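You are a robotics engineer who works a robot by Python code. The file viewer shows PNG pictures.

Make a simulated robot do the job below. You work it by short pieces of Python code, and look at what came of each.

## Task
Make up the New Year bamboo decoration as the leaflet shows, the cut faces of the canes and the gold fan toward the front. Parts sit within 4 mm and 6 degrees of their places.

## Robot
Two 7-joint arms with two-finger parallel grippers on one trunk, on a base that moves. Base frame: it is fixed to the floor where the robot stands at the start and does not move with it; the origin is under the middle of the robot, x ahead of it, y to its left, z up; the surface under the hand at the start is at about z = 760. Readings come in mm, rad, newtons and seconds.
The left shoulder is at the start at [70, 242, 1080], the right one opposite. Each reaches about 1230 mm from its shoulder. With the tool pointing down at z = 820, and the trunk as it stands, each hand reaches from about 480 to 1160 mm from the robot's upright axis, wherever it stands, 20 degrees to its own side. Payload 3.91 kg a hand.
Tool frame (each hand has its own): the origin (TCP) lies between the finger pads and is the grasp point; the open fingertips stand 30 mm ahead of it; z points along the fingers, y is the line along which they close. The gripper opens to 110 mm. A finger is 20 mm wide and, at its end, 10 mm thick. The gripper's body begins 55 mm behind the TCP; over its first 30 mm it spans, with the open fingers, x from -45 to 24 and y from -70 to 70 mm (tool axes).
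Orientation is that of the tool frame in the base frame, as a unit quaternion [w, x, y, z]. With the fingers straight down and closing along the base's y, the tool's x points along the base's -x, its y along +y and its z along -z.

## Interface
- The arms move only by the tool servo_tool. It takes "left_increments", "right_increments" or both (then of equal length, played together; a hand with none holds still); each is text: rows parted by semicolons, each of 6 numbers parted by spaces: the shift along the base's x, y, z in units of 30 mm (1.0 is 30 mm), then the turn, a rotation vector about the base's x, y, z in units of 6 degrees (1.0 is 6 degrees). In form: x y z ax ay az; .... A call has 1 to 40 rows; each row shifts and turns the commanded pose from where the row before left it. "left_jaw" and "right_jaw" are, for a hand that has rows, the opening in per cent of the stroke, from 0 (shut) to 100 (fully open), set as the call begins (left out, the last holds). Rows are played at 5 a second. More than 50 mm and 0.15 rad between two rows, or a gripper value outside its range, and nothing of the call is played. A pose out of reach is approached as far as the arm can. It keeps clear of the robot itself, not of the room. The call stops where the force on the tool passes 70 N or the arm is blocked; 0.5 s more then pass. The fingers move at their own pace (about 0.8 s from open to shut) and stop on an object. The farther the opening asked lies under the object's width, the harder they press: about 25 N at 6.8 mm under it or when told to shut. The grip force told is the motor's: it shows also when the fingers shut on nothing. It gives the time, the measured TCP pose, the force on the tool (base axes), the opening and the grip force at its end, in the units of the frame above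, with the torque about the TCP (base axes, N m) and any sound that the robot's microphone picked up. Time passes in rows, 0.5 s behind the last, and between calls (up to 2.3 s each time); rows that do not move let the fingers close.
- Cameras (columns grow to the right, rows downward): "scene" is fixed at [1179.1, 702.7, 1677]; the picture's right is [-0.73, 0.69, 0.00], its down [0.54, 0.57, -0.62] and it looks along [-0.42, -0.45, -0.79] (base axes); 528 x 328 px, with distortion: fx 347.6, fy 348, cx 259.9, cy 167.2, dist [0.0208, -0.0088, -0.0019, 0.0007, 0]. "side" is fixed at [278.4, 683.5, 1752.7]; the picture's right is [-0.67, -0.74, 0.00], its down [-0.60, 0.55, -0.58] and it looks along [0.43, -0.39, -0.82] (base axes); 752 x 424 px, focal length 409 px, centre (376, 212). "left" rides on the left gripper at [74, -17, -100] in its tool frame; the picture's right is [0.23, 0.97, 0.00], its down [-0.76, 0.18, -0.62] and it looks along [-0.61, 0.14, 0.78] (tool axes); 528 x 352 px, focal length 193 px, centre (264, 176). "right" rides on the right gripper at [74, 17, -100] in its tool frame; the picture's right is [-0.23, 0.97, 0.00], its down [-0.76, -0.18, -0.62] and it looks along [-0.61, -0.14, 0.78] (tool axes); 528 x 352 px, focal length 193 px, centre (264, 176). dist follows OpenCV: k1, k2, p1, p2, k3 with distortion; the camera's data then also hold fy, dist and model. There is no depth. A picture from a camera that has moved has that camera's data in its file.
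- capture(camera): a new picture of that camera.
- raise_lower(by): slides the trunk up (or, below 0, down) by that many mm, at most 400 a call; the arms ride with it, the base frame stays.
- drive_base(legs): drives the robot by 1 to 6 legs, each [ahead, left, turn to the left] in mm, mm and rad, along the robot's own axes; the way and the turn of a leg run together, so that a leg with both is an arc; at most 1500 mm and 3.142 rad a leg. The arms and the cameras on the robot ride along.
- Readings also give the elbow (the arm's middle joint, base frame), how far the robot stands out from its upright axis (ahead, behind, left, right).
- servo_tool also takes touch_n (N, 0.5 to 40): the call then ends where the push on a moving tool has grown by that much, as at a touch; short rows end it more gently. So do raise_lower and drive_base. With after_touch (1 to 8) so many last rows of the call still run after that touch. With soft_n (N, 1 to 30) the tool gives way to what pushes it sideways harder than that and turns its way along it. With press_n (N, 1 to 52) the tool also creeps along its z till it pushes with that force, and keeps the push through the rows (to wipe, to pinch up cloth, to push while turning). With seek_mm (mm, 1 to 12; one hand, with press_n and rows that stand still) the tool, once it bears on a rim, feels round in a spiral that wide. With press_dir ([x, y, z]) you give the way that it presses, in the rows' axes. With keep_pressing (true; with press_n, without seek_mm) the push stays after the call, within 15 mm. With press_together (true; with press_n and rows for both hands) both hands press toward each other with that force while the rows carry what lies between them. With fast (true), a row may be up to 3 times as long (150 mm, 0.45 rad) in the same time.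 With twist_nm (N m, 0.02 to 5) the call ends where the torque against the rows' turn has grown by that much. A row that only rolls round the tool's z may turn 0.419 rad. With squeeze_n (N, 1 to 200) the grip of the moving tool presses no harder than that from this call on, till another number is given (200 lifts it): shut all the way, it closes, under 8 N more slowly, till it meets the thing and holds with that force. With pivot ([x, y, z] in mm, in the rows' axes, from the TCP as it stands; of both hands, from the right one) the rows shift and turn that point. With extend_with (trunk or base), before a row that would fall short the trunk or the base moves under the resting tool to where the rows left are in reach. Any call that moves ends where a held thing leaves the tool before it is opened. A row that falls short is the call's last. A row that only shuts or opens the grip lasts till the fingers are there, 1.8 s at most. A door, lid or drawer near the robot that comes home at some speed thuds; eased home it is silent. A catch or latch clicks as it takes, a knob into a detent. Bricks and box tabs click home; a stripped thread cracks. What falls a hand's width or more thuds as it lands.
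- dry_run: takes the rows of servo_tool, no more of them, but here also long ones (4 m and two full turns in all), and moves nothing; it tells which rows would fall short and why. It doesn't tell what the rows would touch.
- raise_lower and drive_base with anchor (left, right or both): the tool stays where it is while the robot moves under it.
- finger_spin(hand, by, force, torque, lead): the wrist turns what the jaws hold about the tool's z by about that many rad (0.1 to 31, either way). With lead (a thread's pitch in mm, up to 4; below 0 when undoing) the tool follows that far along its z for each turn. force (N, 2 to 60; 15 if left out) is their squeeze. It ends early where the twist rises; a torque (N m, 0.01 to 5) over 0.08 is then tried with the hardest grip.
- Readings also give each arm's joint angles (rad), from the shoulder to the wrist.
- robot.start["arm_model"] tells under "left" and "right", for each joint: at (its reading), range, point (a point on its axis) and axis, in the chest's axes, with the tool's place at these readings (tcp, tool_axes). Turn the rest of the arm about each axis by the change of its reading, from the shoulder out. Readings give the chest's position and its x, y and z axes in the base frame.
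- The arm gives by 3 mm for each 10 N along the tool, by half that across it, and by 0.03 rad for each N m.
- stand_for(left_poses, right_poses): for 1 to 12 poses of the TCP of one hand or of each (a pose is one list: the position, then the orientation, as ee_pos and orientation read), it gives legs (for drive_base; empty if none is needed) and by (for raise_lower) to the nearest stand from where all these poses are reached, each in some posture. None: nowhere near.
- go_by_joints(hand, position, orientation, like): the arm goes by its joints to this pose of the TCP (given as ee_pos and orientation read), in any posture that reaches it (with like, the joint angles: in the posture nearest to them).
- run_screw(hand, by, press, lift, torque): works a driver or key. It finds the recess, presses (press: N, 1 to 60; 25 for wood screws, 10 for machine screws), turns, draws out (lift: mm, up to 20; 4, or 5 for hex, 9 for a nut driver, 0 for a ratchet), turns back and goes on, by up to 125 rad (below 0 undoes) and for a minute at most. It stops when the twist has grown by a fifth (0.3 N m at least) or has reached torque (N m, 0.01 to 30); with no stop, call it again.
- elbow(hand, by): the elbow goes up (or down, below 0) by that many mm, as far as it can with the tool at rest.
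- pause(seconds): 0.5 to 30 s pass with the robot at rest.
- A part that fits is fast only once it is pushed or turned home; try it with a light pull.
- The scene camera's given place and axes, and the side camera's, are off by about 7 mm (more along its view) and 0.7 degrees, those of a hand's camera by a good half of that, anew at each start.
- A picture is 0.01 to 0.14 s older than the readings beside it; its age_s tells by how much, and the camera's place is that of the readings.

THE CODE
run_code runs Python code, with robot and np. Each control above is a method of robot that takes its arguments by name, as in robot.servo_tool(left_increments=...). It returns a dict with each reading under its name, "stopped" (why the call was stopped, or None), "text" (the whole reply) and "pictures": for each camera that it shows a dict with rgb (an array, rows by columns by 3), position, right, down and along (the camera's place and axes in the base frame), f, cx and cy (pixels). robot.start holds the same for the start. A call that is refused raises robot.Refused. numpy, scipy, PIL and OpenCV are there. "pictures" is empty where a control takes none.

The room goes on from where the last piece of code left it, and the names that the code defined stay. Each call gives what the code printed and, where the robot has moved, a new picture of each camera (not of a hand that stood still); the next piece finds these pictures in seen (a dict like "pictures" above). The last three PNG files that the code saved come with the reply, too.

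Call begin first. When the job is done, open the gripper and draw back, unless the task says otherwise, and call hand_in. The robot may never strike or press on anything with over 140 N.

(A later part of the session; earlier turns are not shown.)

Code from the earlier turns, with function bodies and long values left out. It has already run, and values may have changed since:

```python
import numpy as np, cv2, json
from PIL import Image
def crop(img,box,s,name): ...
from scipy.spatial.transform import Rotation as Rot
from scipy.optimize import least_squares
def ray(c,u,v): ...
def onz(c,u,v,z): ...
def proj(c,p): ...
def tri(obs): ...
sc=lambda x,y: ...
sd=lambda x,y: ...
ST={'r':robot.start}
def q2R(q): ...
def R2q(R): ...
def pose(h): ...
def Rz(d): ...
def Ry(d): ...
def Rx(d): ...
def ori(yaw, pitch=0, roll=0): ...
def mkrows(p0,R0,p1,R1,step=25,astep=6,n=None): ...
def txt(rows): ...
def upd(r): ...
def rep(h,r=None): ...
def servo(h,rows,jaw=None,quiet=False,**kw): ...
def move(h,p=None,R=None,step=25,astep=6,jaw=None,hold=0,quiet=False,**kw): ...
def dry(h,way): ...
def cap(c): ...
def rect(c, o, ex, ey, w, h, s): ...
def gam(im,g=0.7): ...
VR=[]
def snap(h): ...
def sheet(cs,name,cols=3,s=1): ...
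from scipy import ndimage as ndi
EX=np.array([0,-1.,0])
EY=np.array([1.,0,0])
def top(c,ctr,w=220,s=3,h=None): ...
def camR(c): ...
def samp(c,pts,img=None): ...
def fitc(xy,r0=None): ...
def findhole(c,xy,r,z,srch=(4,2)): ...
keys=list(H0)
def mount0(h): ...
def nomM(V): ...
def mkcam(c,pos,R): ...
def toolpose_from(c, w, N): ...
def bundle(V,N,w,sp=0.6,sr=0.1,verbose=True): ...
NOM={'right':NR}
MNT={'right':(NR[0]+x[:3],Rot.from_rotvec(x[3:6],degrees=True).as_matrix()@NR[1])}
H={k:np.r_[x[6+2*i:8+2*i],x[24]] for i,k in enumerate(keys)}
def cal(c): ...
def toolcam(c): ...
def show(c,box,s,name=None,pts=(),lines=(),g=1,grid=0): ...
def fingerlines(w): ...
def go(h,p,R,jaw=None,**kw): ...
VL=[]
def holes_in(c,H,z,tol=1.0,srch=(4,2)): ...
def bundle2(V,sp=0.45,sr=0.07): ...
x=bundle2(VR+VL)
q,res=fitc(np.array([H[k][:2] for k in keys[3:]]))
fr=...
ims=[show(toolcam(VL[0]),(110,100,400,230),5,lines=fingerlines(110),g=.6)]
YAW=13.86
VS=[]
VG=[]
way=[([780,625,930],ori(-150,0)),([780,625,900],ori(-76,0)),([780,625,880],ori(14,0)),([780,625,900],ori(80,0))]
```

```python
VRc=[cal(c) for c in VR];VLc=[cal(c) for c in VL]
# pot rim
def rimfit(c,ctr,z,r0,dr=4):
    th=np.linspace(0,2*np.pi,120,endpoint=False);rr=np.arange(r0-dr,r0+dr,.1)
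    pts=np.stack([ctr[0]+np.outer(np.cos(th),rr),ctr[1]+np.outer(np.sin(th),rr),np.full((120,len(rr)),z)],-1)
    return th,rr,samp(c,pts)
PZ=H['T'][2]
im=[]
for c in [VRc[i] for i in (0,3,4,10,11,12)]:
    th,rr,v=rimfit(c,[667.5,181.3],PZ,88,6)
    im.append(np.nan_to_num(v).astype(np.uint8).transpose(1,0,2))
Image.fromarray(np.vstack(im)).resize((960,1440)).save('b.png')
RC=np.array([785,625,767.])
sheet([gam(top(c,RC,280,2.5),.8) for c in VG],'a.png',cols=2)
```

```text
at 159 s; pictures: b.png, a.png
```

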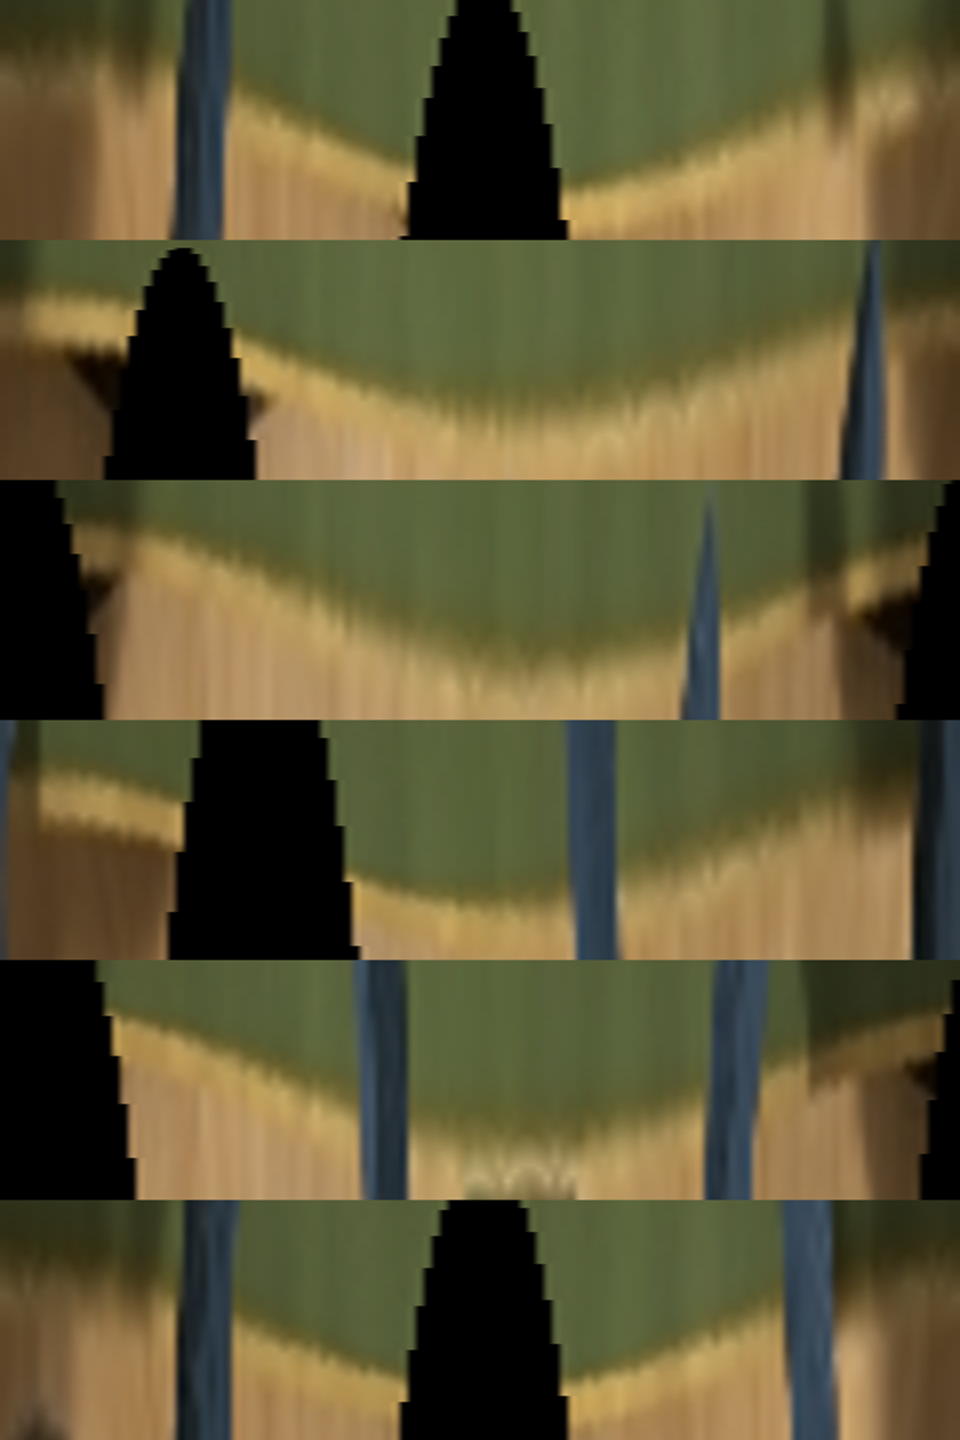

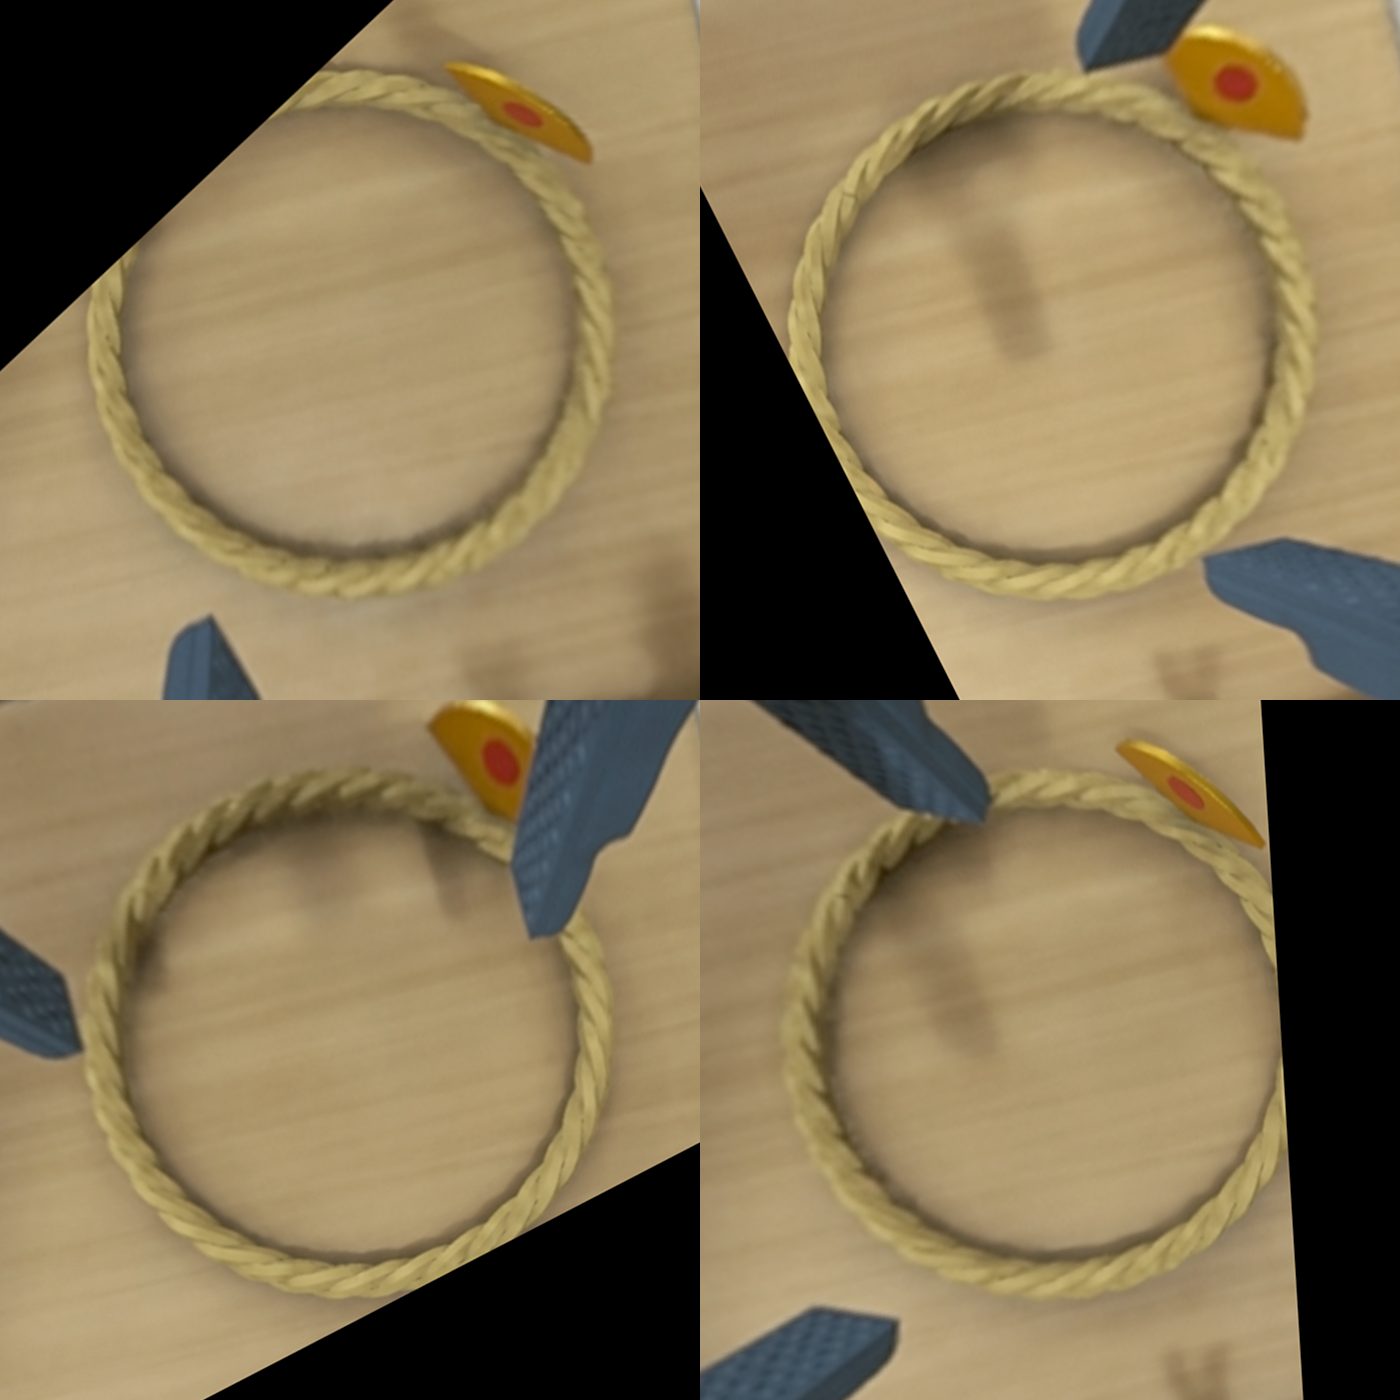

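```python
def fromtop(c,ctr,w,s,px,py):
    p=np.array(ctr)+((px+.5)/s-w/2)*EX+(w/2-(py+.5)/s)*EY
    return (c,*proj(c,p))
ft=lambda i,x,y:fromtop(VG[i],RC,280,2.5,x,y)
fl=tri([ft(0,447,68),ft(2,430,26),ft(3,418,48)]);fr_=tri([ft(0,591,160),ft(1,603,136),ft(3,564,146)]);fd=tri([ft(0,523,113),ft(1,536,84),ft(2,501,63),ft(3,487,93)])
print(fl,fr_,fd)
# pot rim: green edge
E=[]
for c in VRc+VLc:
    th,rr,v=rimfit(c,[664.6,180.6],PZ,88,4)
    ok=~np.isnan(v).any((1,2))
    v=np.nan_to_num(v);g=(v[...,0]-v[...,1]*0.9)
    good=ok&(v[:,2,1]>v[:,2,0])&(v[:,2,1]>v[:,2,2]*1.3)&(v[:,55,0]>v[:,55,1])&(v[:,2,1]>70)
    k=ndi.gaussian_filter1d(v[...,0],4,axis=1,order=1,mode='nearest').argmax(1)
    e=np.stack([664.6+np.cos(th)*rr[k],180.6+np.sin(th)*rr[k]],1)[good]
    if len(e)>50:
        q,res=fitc(e);hs=np.mean([c['holes'][k][1][:2]-H[k][:2] for k in c['holes']],0)
        E.append(np.r_[q[:2]-hs,q[2]])
E=np.array(E);print(E.mean(0),E.std(0))
# table height by photo-consistency inside ring
def score(z,ctr,views,w=100):
    I=[cv2.cvtColor(top(c,[ctr[0],ctr[1],z],w,2),cv2.COLOR_RGB2GRAY).astype(np.float32) for c in views]
    I=[cv2.GaussianBlur(i,(0,0),1.5)-cv2.GaussianBlur(i,(0,0),5) for i in I]
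    return np.mean([np.corrcoef(I[a].ravel(),I[b].ravel())[0,1] for a in range(len(I)) for b in range(a)])
print([(z,round(score(z,RC,VG),2)) for z in range(748,772,2)])
```

```text
(array([893.075, 592.933, 789.117]), [0.6, 0.1, 0.6]) (array([858.719, 539.965, 788.607]), [0.3, 0.3, 0.3]) (array([874.985, 567.575, 794.114]), [0.3, 0.7, 0.6, 0.2])
[663.714 180.411  87.906] [0.16  0.124 0.211]
[(748, np.float64(-0.1)), (750, np.float64(-0.02)), (752, np.float64(0.11)), (754, np.float64(0.29)), (756, np.float64(0.5)), (758, np.float64(0.69)), (760, np.float64(0.75)), (762, np.float64(0.65)), (764, np.float64(0.44)), (766, np.float64(0.23)), (768, np.float64(0.06)), (770, np.float64(-0.06))]
at 159 s; pictures: none, as the robot has not moved
```

```python
PC=np.array([663.7,180.4,PZ]);TZ=759.7
def circ(ctr,r,z=None,n=90):
    t=np.linspace(0,2*np.pi,n+1);z=ctr[2] if z is None else z
    return np.stack([ctr[0]+r*np.cos(t),ctr[1]+r*np.sin(t),np.full(n+1,z)],1)
FAN=np.array([875.9,566.5,789.])
VF=[]
for p,R,j in [([872,572,900],ori(56,0),40),([850,590,860],ori(-34,0),100),([845,545,870],ori(56,0),100),([876,566.5,865],ori(56,0),30)]:
    if len(VF)==1:
        # keep clear of the leaflet: go back inside the ring first
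        move('left',[830,600,900],ori(20,0),quiet=True,jaw=100);p=[815,607,860]
    if len(VF)==2:
        move('left',[830,600,900],ori(56,0),quiet=True);p=[850,575,880]
    VF.append(go('left',np.array(p,float),R,jaw=j))
sheet([gam(c['rgb'][::-1,::-1],.8) for c in VF],'a.png',cols=2,s=1.5)
L=[circ(PC,90),circ(PC,90,780),circ(PC,103,780),circ(PC,103,TZ)]
a=show(VS[4],(320,110,460,240),6,lines=L,g=.6);b=show(VS[1],(0,0,140,200),6,lines=L,g=.6)
Image.fromarray(np.vstack([a,b])[::-1,::-1]).save('b.png')
```

```text
left [872.  573.9 902.2] err [0.  1.9 2.2] F [0.3, -0.2, -1.4] None [-0.92  2.34  0.47  1.35  2.18 -1.14  1.14]
left [814.5 606.7 859.3] err [-0.5 -0.3 -0.7] F [0.2, -0.4, -0.2] None [-0.95  2.15  0.58  1.48  1.95 -1.18 -0.34]
left [851.5 573.  880.6] err [ 1.5 -2.   0.6] F [0.3, 0.6, 0.5] None [-0.9   2.31  0.44  1.43  2.14 -1.09  1.18]
left [873.6 565.3 864.5] err [-2.4 -1.2 -0.5] F [-0.3, 0.2, 1.0] None [-0.96  2.35  0.47  1.36  2.17 -1.09  1.16]
at 173 s; pictures: scene, left, side, a.png, b.png
```

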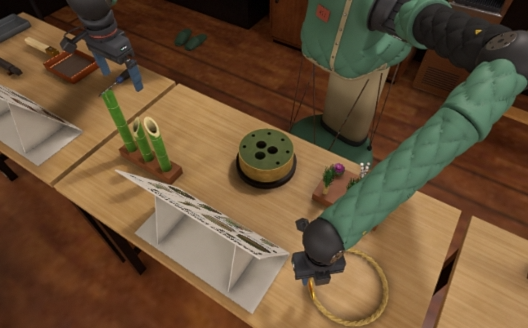

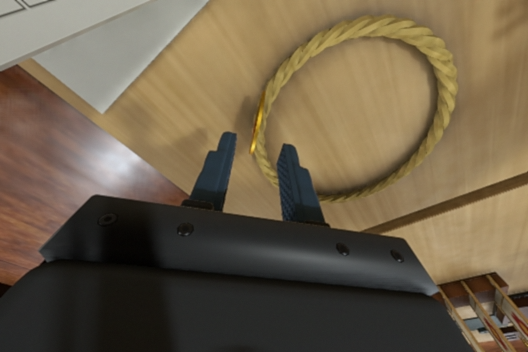

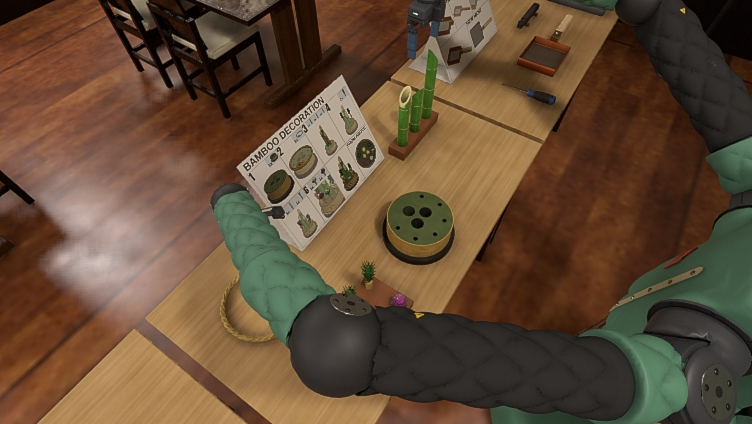

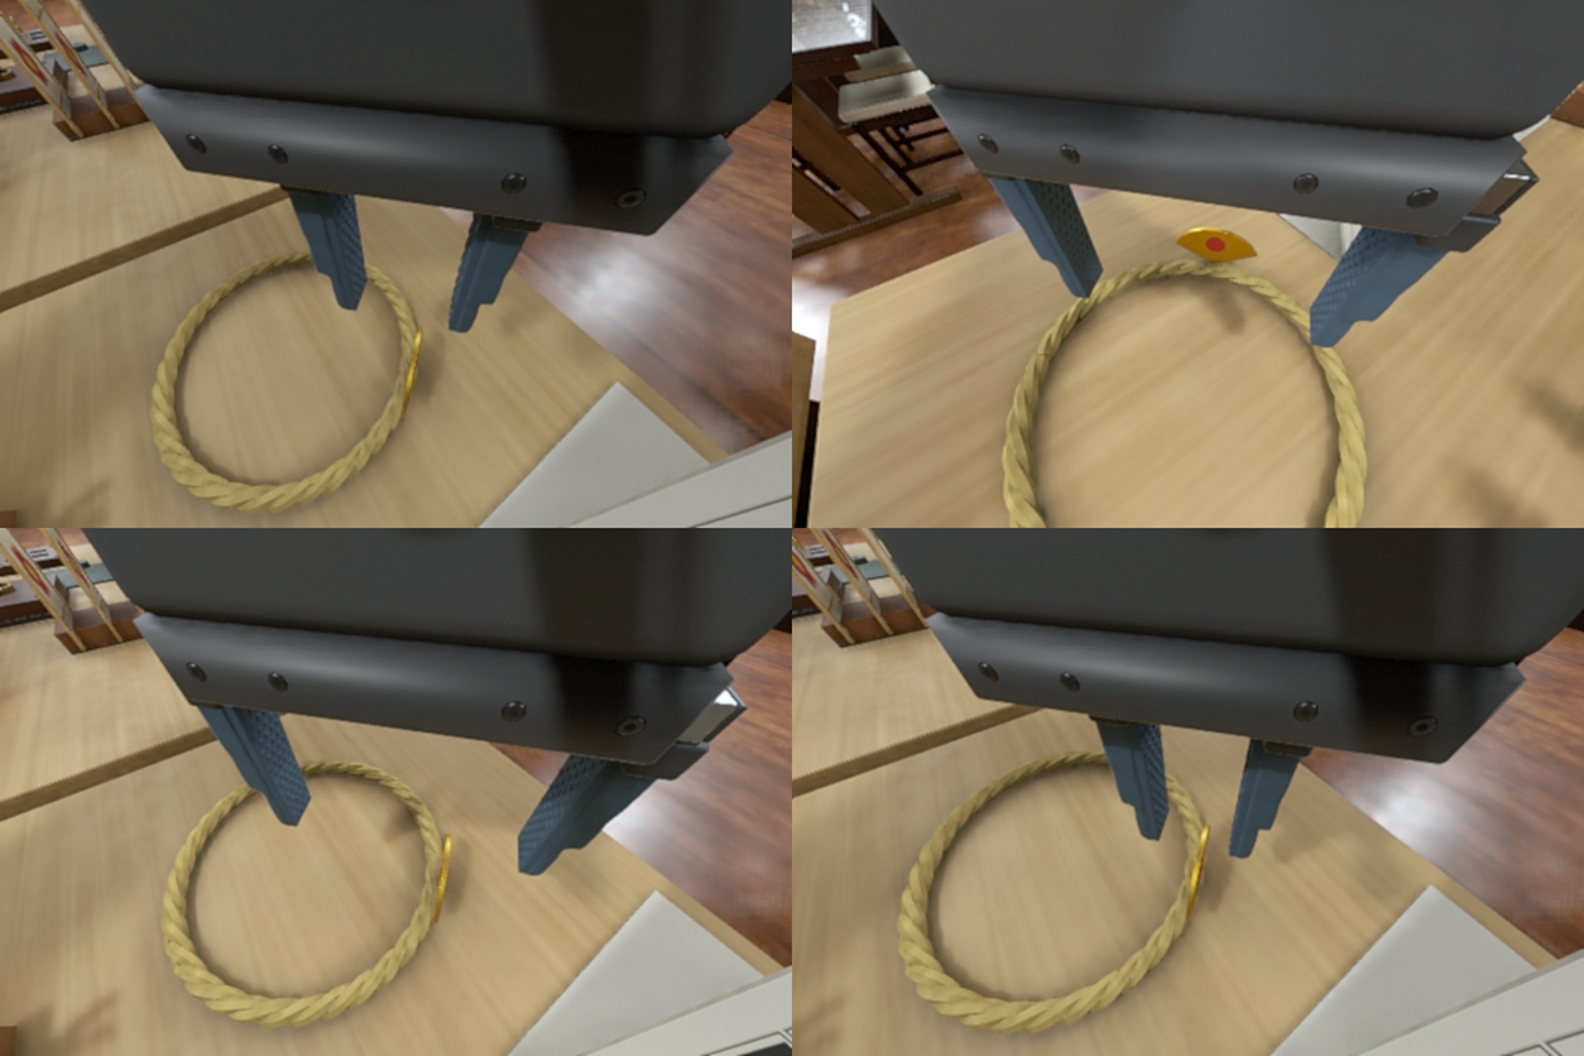

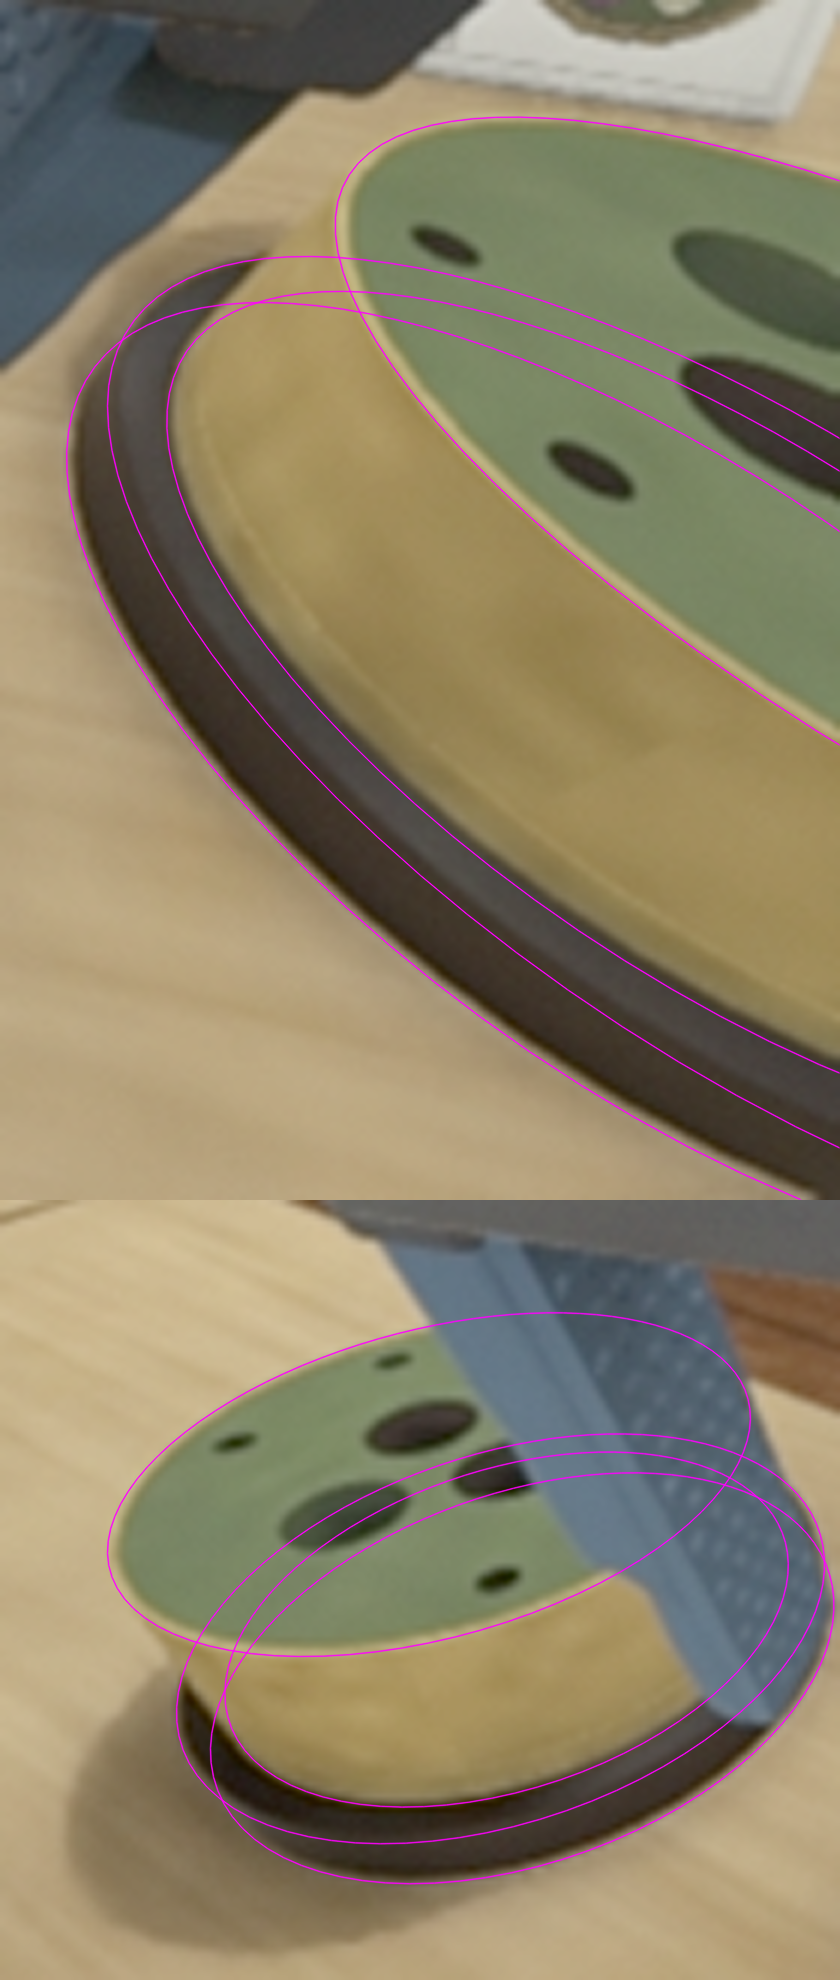

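```python
def ringfit(c,ctr,z,ex=None,ey=None,dbg=False):
    ex=np.array([1.,0,0]) if ex is None else ex; ey=np.array([0,1.,0]) if ey is None else ey
    th=np.linspace(0,2*np.pi,360,endpoint=False);rr=np.arange(82,116,.1)
    pts=np.array([ctr[0],ctr[1],z])+np.outer(np.cos(th),rr)[...,None]*ex+np.outer(np.sin(th),rr)[...,None]*ey
    return th,rr,samp(c,pts)
RC=np.array([791,625,766.5])
im=[np.nan_to_num(ringfit(c,RC,766.5)[2]).astype(np.uint8).transpose(1,0,2) for c in VG[1:3]+VF]
im=cv2.resize(gam(np.vstack(im),.8),(1440,6*255))
for i in range(6):
    for r in (92,99,106): cv2.line(im,(0,int(i*255+(r-82)*7.5)),(1440,int(i*255+(r-82)*7.5)),(255,0,255),1)
Image.fromarray(im).save('a.png')
ft_=np.array([np.cos(np.radians(56.5)),np.sin(np.radians(56.5)),0])
a=gam(rect(VF[1],FAN,-ft_,[0,0,1],100,70,10),.7)
for z in range(760,821,10): cv2.line(a,(0,int((789+35-z)*10)),(1000,int((789+35-z)*10)),(255,0,255),1)
cv2.line(a,(500,0),(500,700),(255,0,255),1)
b=gam(rect(toolcam(VF[3]),[10,0,0],[0,-1,0],[0,0,-1],100,70,10),.6)
for y in (-31.5,-26.5,-16.5,16.5,26.5,31.5): cv2.line(b,(int(500+y*10),0),(int(500+y*10),700),(255,0,255),1)
for z in (30,10,0,-10): cv2.line(b,(0,350+z*10),(1000,350+z*10),(255,0,255),1)
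Image.fromarray(np.vstack([a,b])).save('b.png');print(VF[3]['w'])
```

```text
33.3
at 173 s; pictures: a.png, b.png
```

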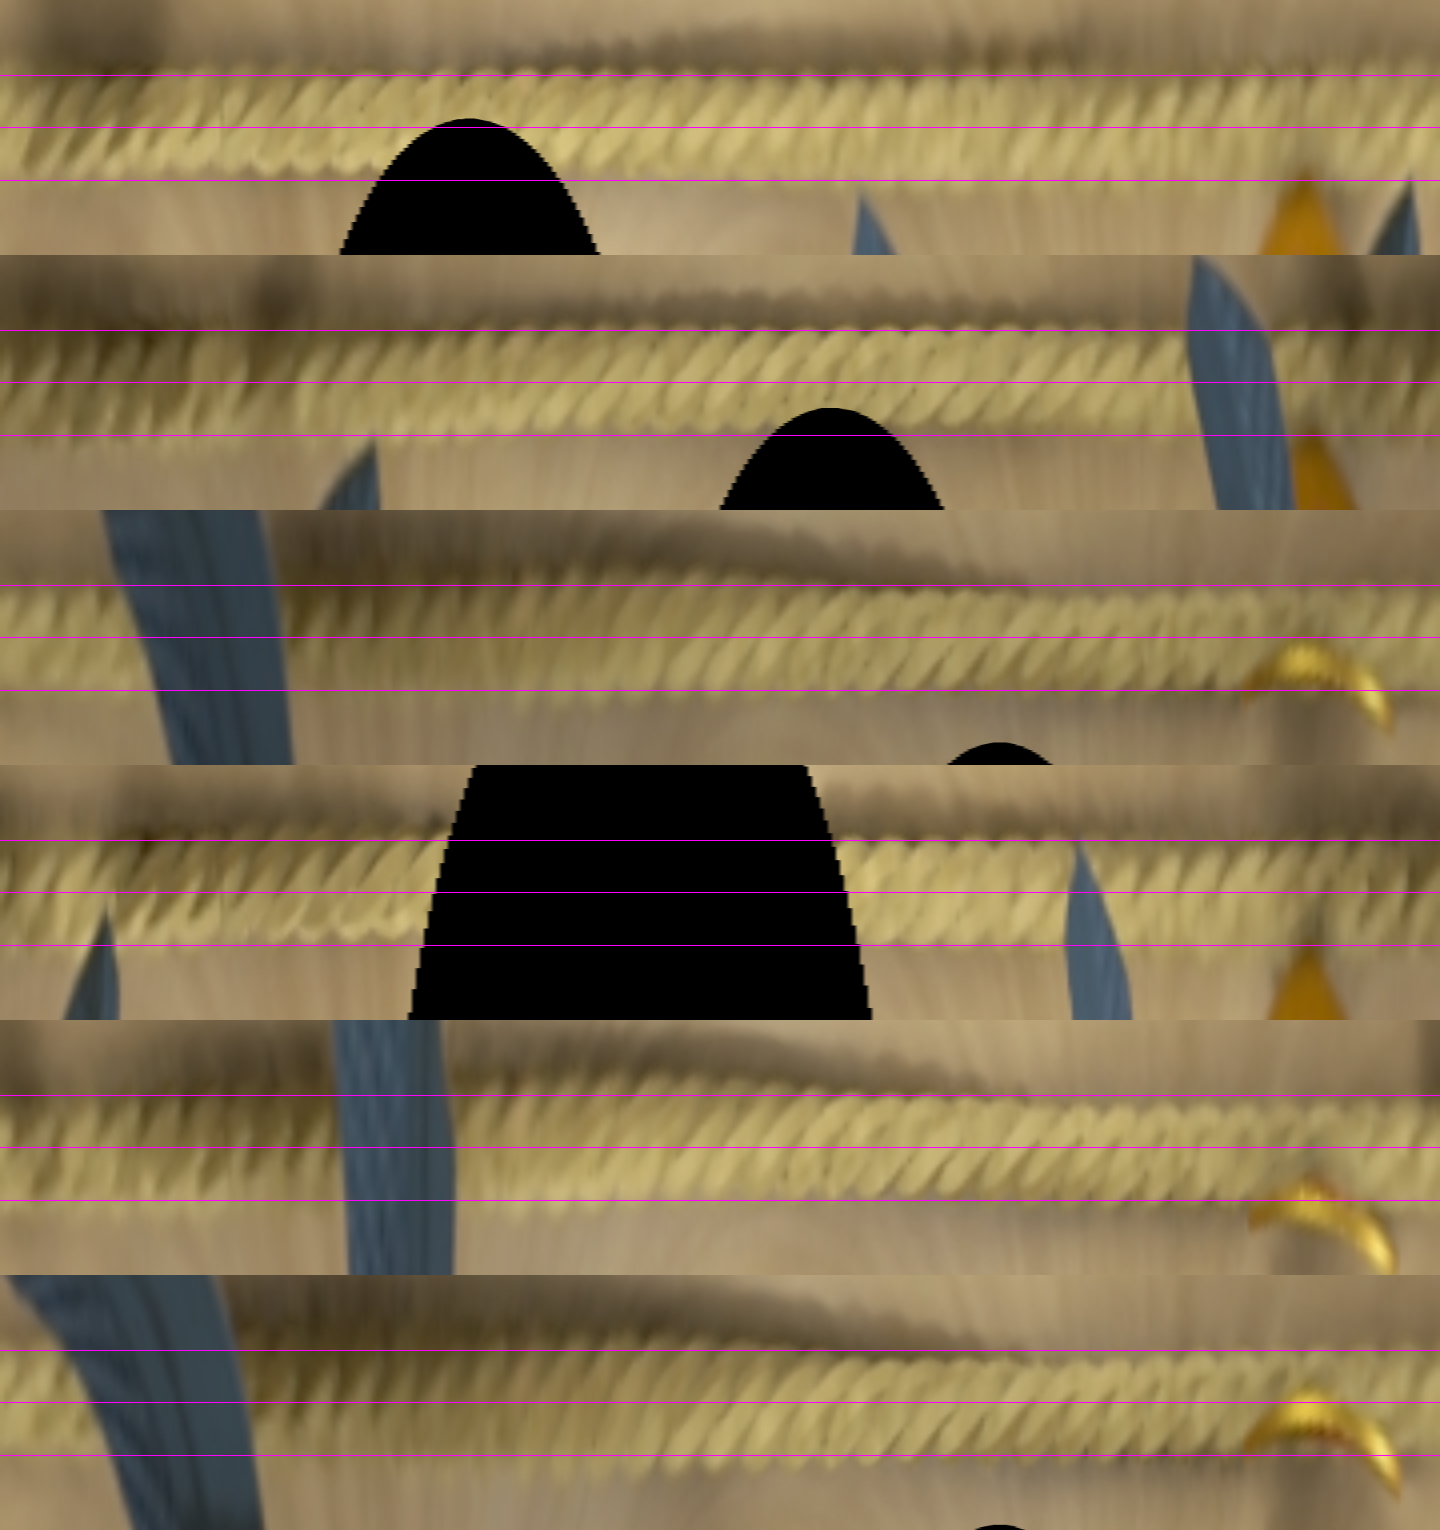

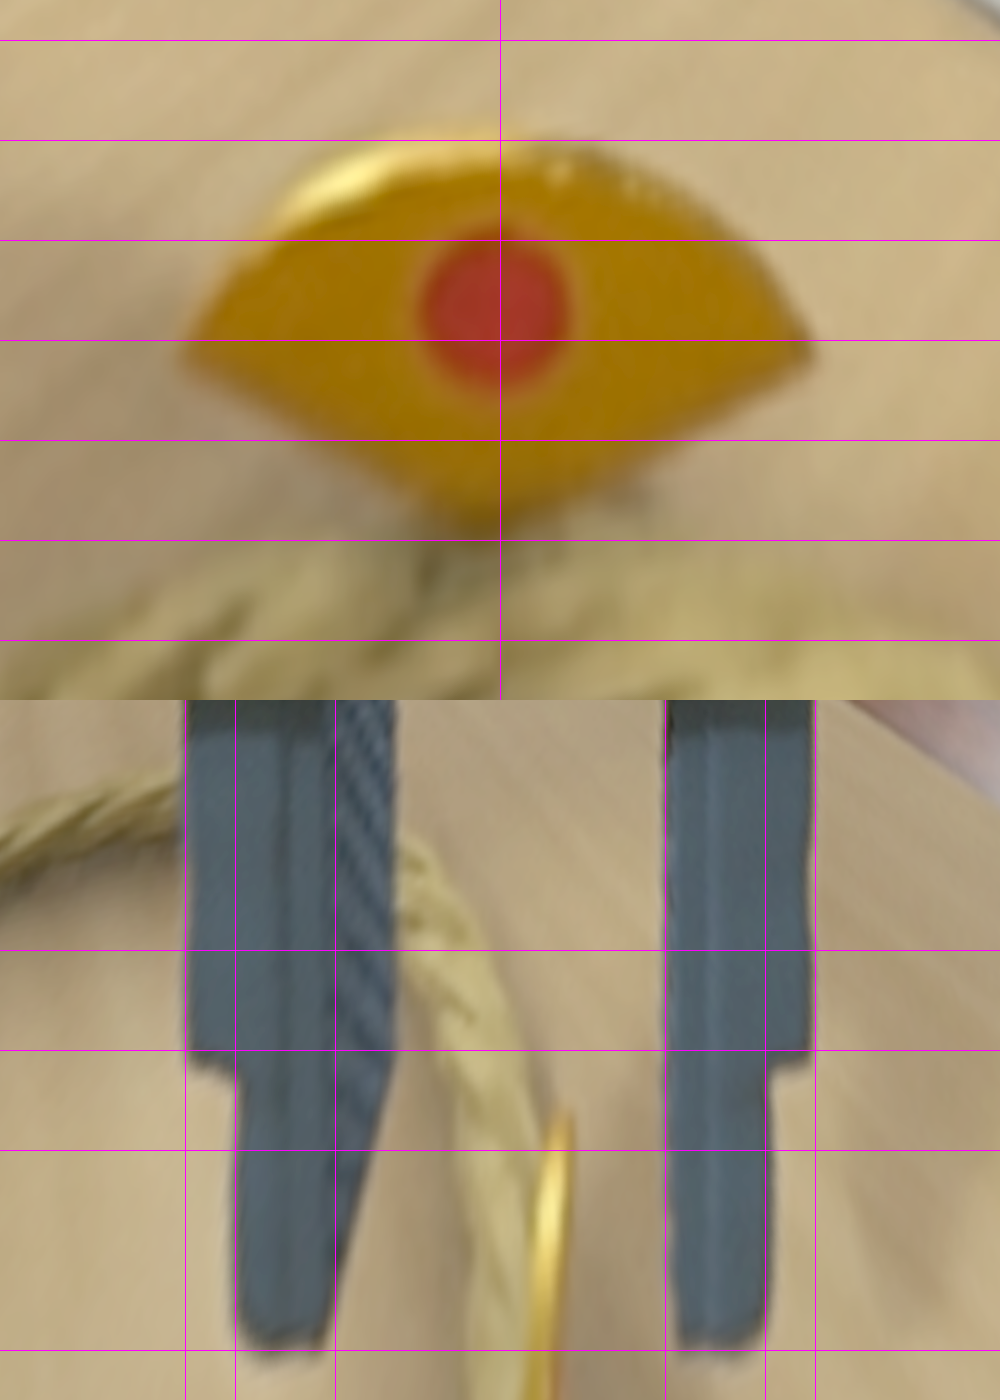

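```python
def look(h):
    c=cal(snap(h));c['w']=ST['r'][h+'_width'];return c
def rel(h,dp=(0,0,0),rv=(0,0,0),step=25,astep=6,hold=2,jaw=None,quiet=True,**kw):
    dp=np.array(dp,float);rv=np.array(rv,float)
    n=int(max(1,np.ceil(np.linalg.norm(dp)/step),np.ceil(np.linalg.norm(rv)/astep)))
    rows=[np.r_[dp/n/30,rv/n/6]]*n+[np.zeros(6)]*hold
    while rows:
        r=servo(h,rows[:40],jaw,quiet=quiet,**kw);rows=rows[40:]
        if r['stopped']:
            print('STOP',r['stopped']);break
    return r
def rvec(R1,R0): return Rot.from_matrix(R1@R0.T).as_rotvec(degrees=True)
def fine(h,p,R,tol=0.7,atol=0.3,n=3,est=None):
    for i in range(n+1):
        c=look(h)
        if est: c=est(c)
        e=np.array(p)-c['p'];a=rvec(R,c['R'])
        if (np.linalg.norm(e)<tol and np.linalg.norm(a)<atol) or i==n: break
        rel(h,e*(1 if np.linalg.norm(e)>2 else .8),a*(1 if np.linalg.norm(a)>1 else .8))
    print('fine',h,'at',c['p'].round(1),'err',e.round(2),a.round(2),'it',i)
    return c
RC=np.array([791.3,625.3,766.2])
fa=np.radians(-33.2);fn=np.array([np.cos(fa),np.sin(fa),0]);ft_=np.array([-np.sin(fa),np.cos(fa),0])
def fanline(base,fn,up=np.array([0,0,1.])):
    # base: apex of fan
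    t=np.cross(up,fn);a=np.radians(np.linspace(-60,60,25))
    return np.vstack([base,base+37*(np.outer(np.sin(a),t)+np.outer(np.cos(a),up)),base])
FA=np.array([876.0,566.6,771.5])
Rg=ori(56.9)
c=fine('left',[FA[0],FA[1],850],Rg)
rel('left',(0,0,-26),step=10)
c=fine('left',[FA[0],FA[1],824],Rg)
show(c,(180,60,340,220),6,'a.png',lines=[fanline(FA+fn*1.5,fn),fanline(FA-fn*1.5,fn)],g=.7);rep('left')
```

```text
fine left at [876.1 565.6 850.5] err [-0.08  1.03 -0.47] [ 0.06  0.02 -0.27] it 3
fine left at [876.5 566.4 824.1] err [-0.53  0.19 -0.14] [ 0.09  0.04 -0.25] it 1
left t=181.2 pos [877.3 566.1 824.2] F [0.6, -0.4, 0.1] T [0.0, 0.0, 0.0] w 33.3 g 0.0 stop: None
at 181 s; pictures: scene, left, side, a.png
```

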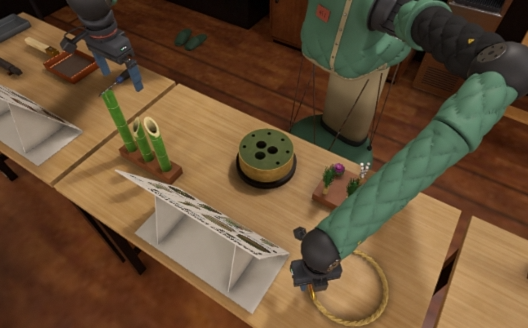

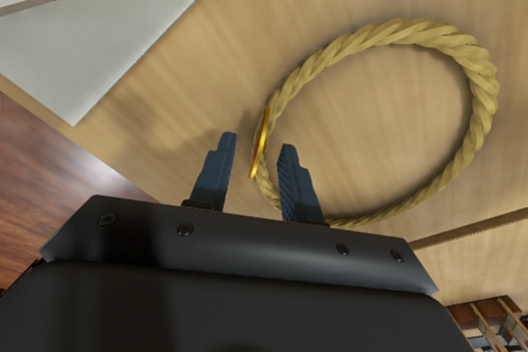

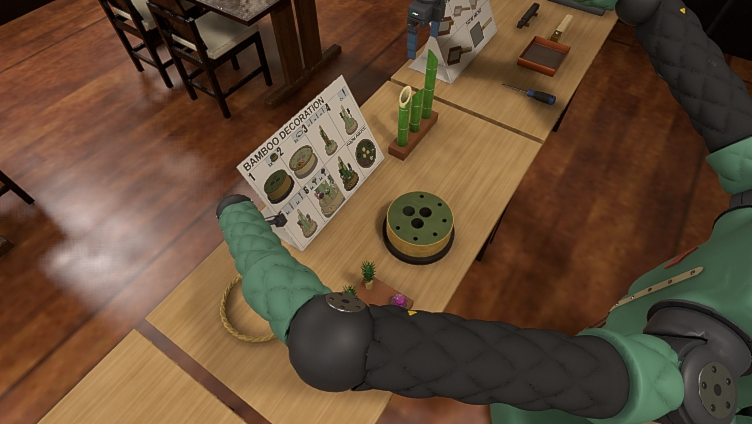

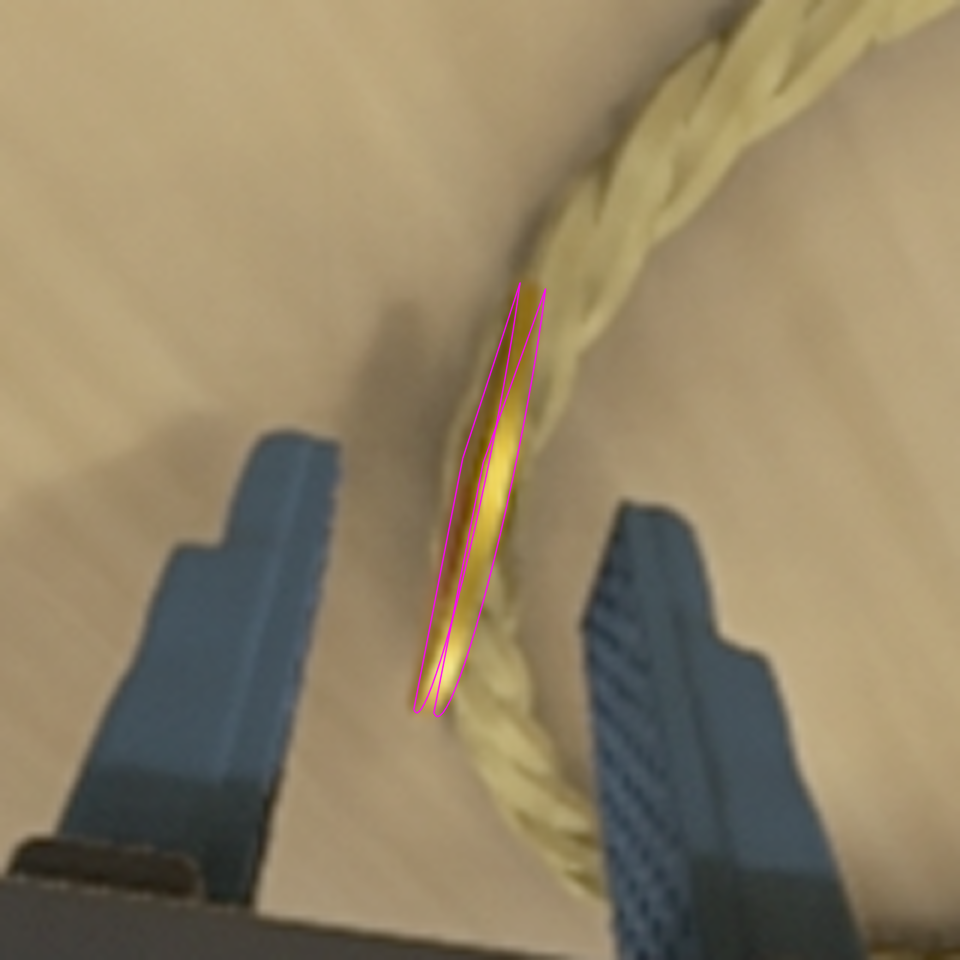

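```python
Z=[np.zeros(6)]
servo('left',Z*2,jaw=8)
servo('left',Z*3,jaw=0)
c0=look('left')
rel('left',(0,0,15),step=4,quiet=False)
c1=look('left')
rel('left',(0,0,25),step=8,quiet=False)
c2=look('left')
sheet([gam(c['rgb'],.8) for c in (c0,c1,c2)],'a.png',cols=2,s=1.5)
```

```text
left t=182.2 pos [877.  566.2 824.5] F [0.3, -0.5, -0.7] T [0.01, 0.01, -0.01] w 8.7 g 0.0 stop: None
left t=183.2 pos [875.6 565.6 824.6] F [-0.1, 0.6, 0.2] T [0.04, 0.06, -0.07] w 1.7 g 25.0 stop: None
left t=185.0 pos [875.2 565.5 840.5] F [0.2, 0.7, -1.3] T [0.01, -0.02, 0.03] w 1.7 g 25.0 stop: None
left t=186.8 pos [875.8 565.7 864.1] F [0.4, -0.2, 0.1] T [0.0, -0.01, 0.03] w 1.7 g 24.8 stop: None
at 187 s; pictures: scene, left, side, a.png
```

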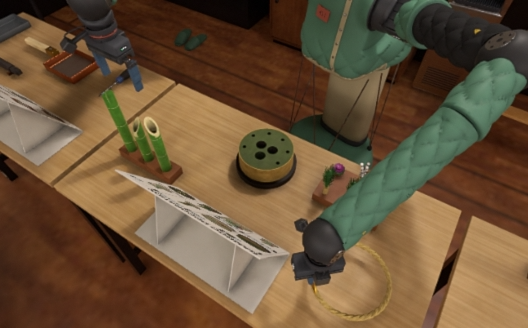

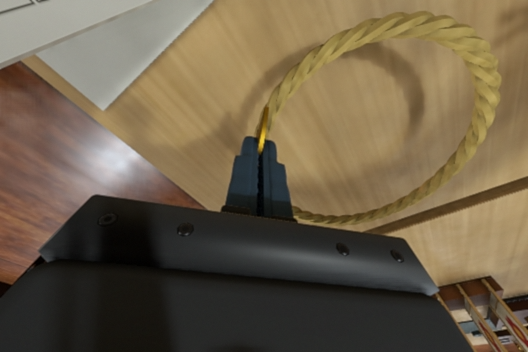

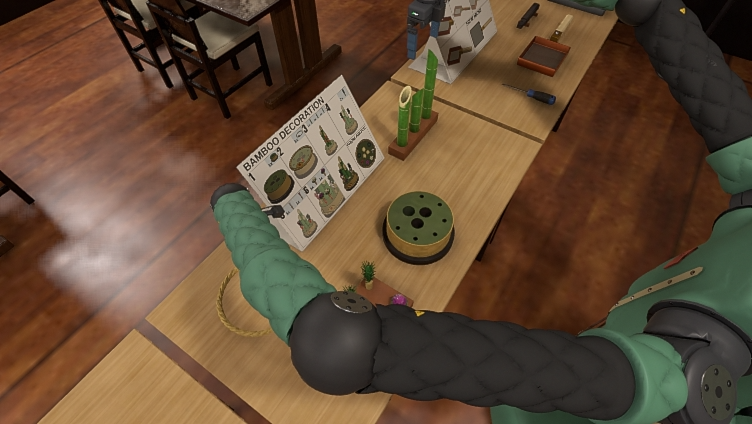

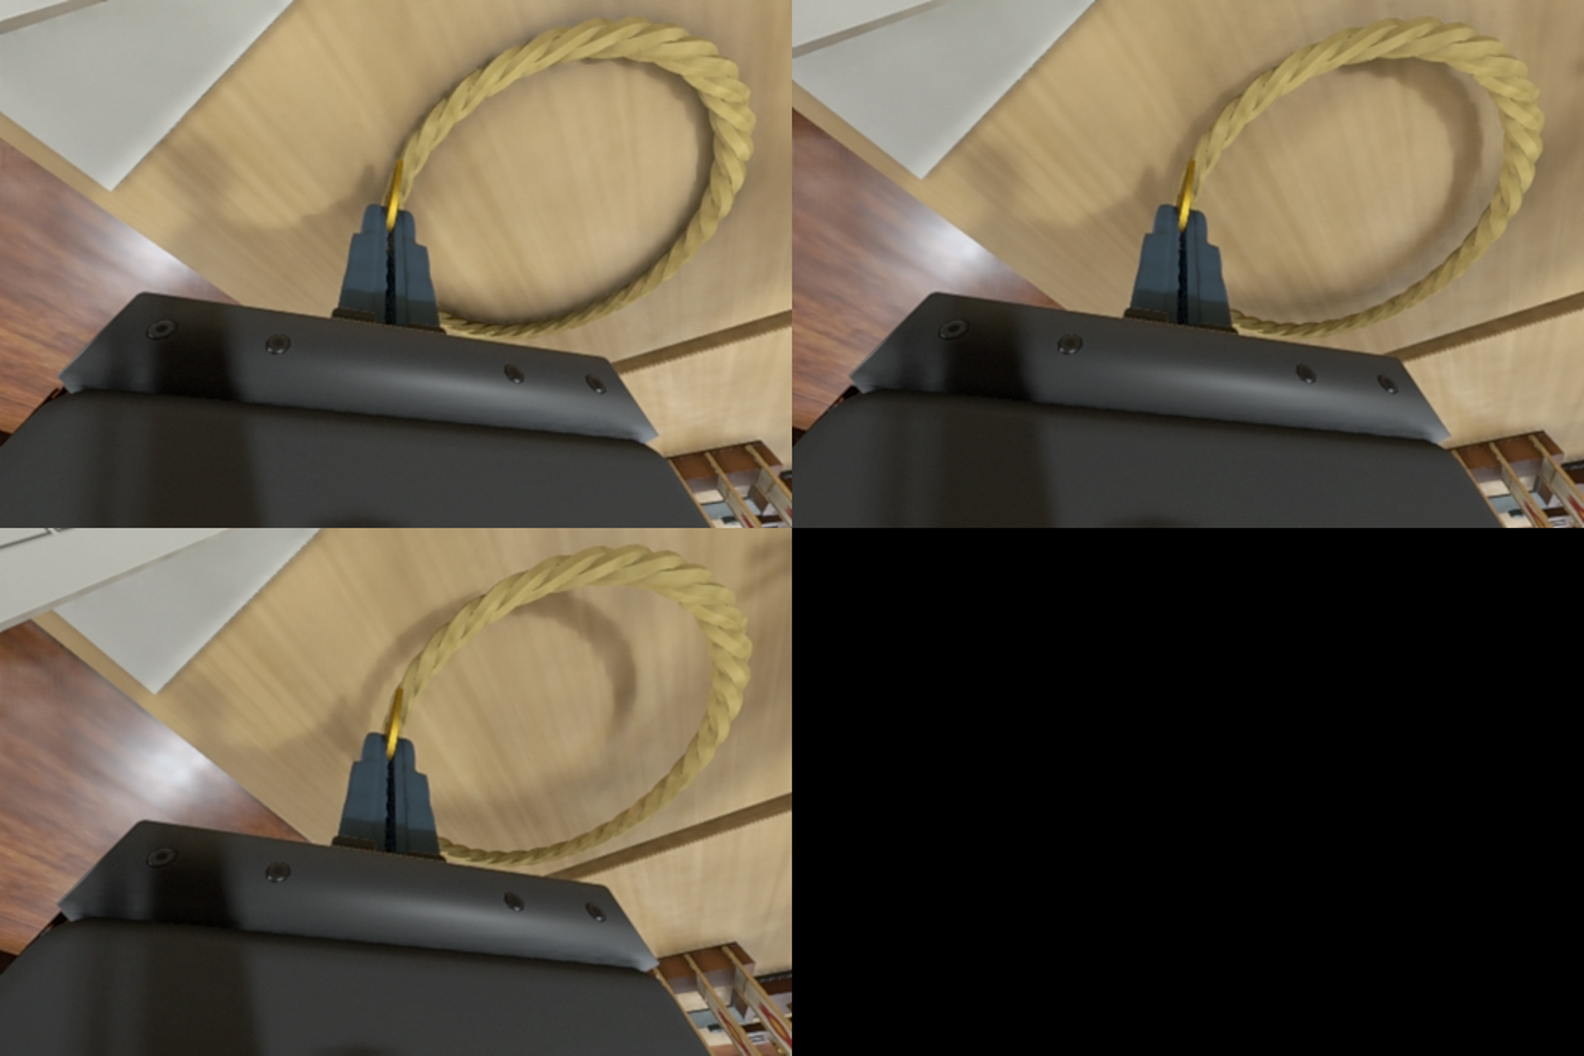

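```python
def ring_res(c,ctr,ex,ey):
    th,rr,v=ringfit(c,ctr,ctr[2],ex,ey);return th,rr,v
ct=toolcam(c2)
rc_t=c0['R'].T@(RC-c0['p']);print(rc_t)
im=[np.nan_to_num(ring_res(toolcam(cc),rc_t,np.array([1.,0,0]),np.array([0,1.,0]))[2]).astype(np.uint8).transpose(1,0,2) for cc in (c,c0,c2)]
im=cv2.resize(gam(np.vstack(im),.8),(1440,3*340))
for i in range(3):
    for r in (92,99,106): cv2.line(im,(0,int(i*340+(r-82)*10)),(1440,int(i*340+(r-82)*10)),(255,0,255),1)
Image.fromarray(im).save('a.png')
print(c['R'].T@(RC-c['p']))
def tcp_for_ring(ctr,yaw):
    R=ori(yaw);return np.array(ctr,float)-R@rc_t,R
YG=YAW-90
way=[tcp_for_ring([760,600,960],56.9),tcp_for_ring([700,520,960],0),tcp_for_ring([700,480,960],YG),tcp_for_ring([PC[0],PC[1],960],YG),tcp_for_ring([PC[0],PC[1],787],YG)]
dry('left',way)
```

```text
[ -4.107 102.696  58.205]
[ -3.299 103.636  57.785]
every row is in reach
at 187 s; pictures: scene, side, a.png
```

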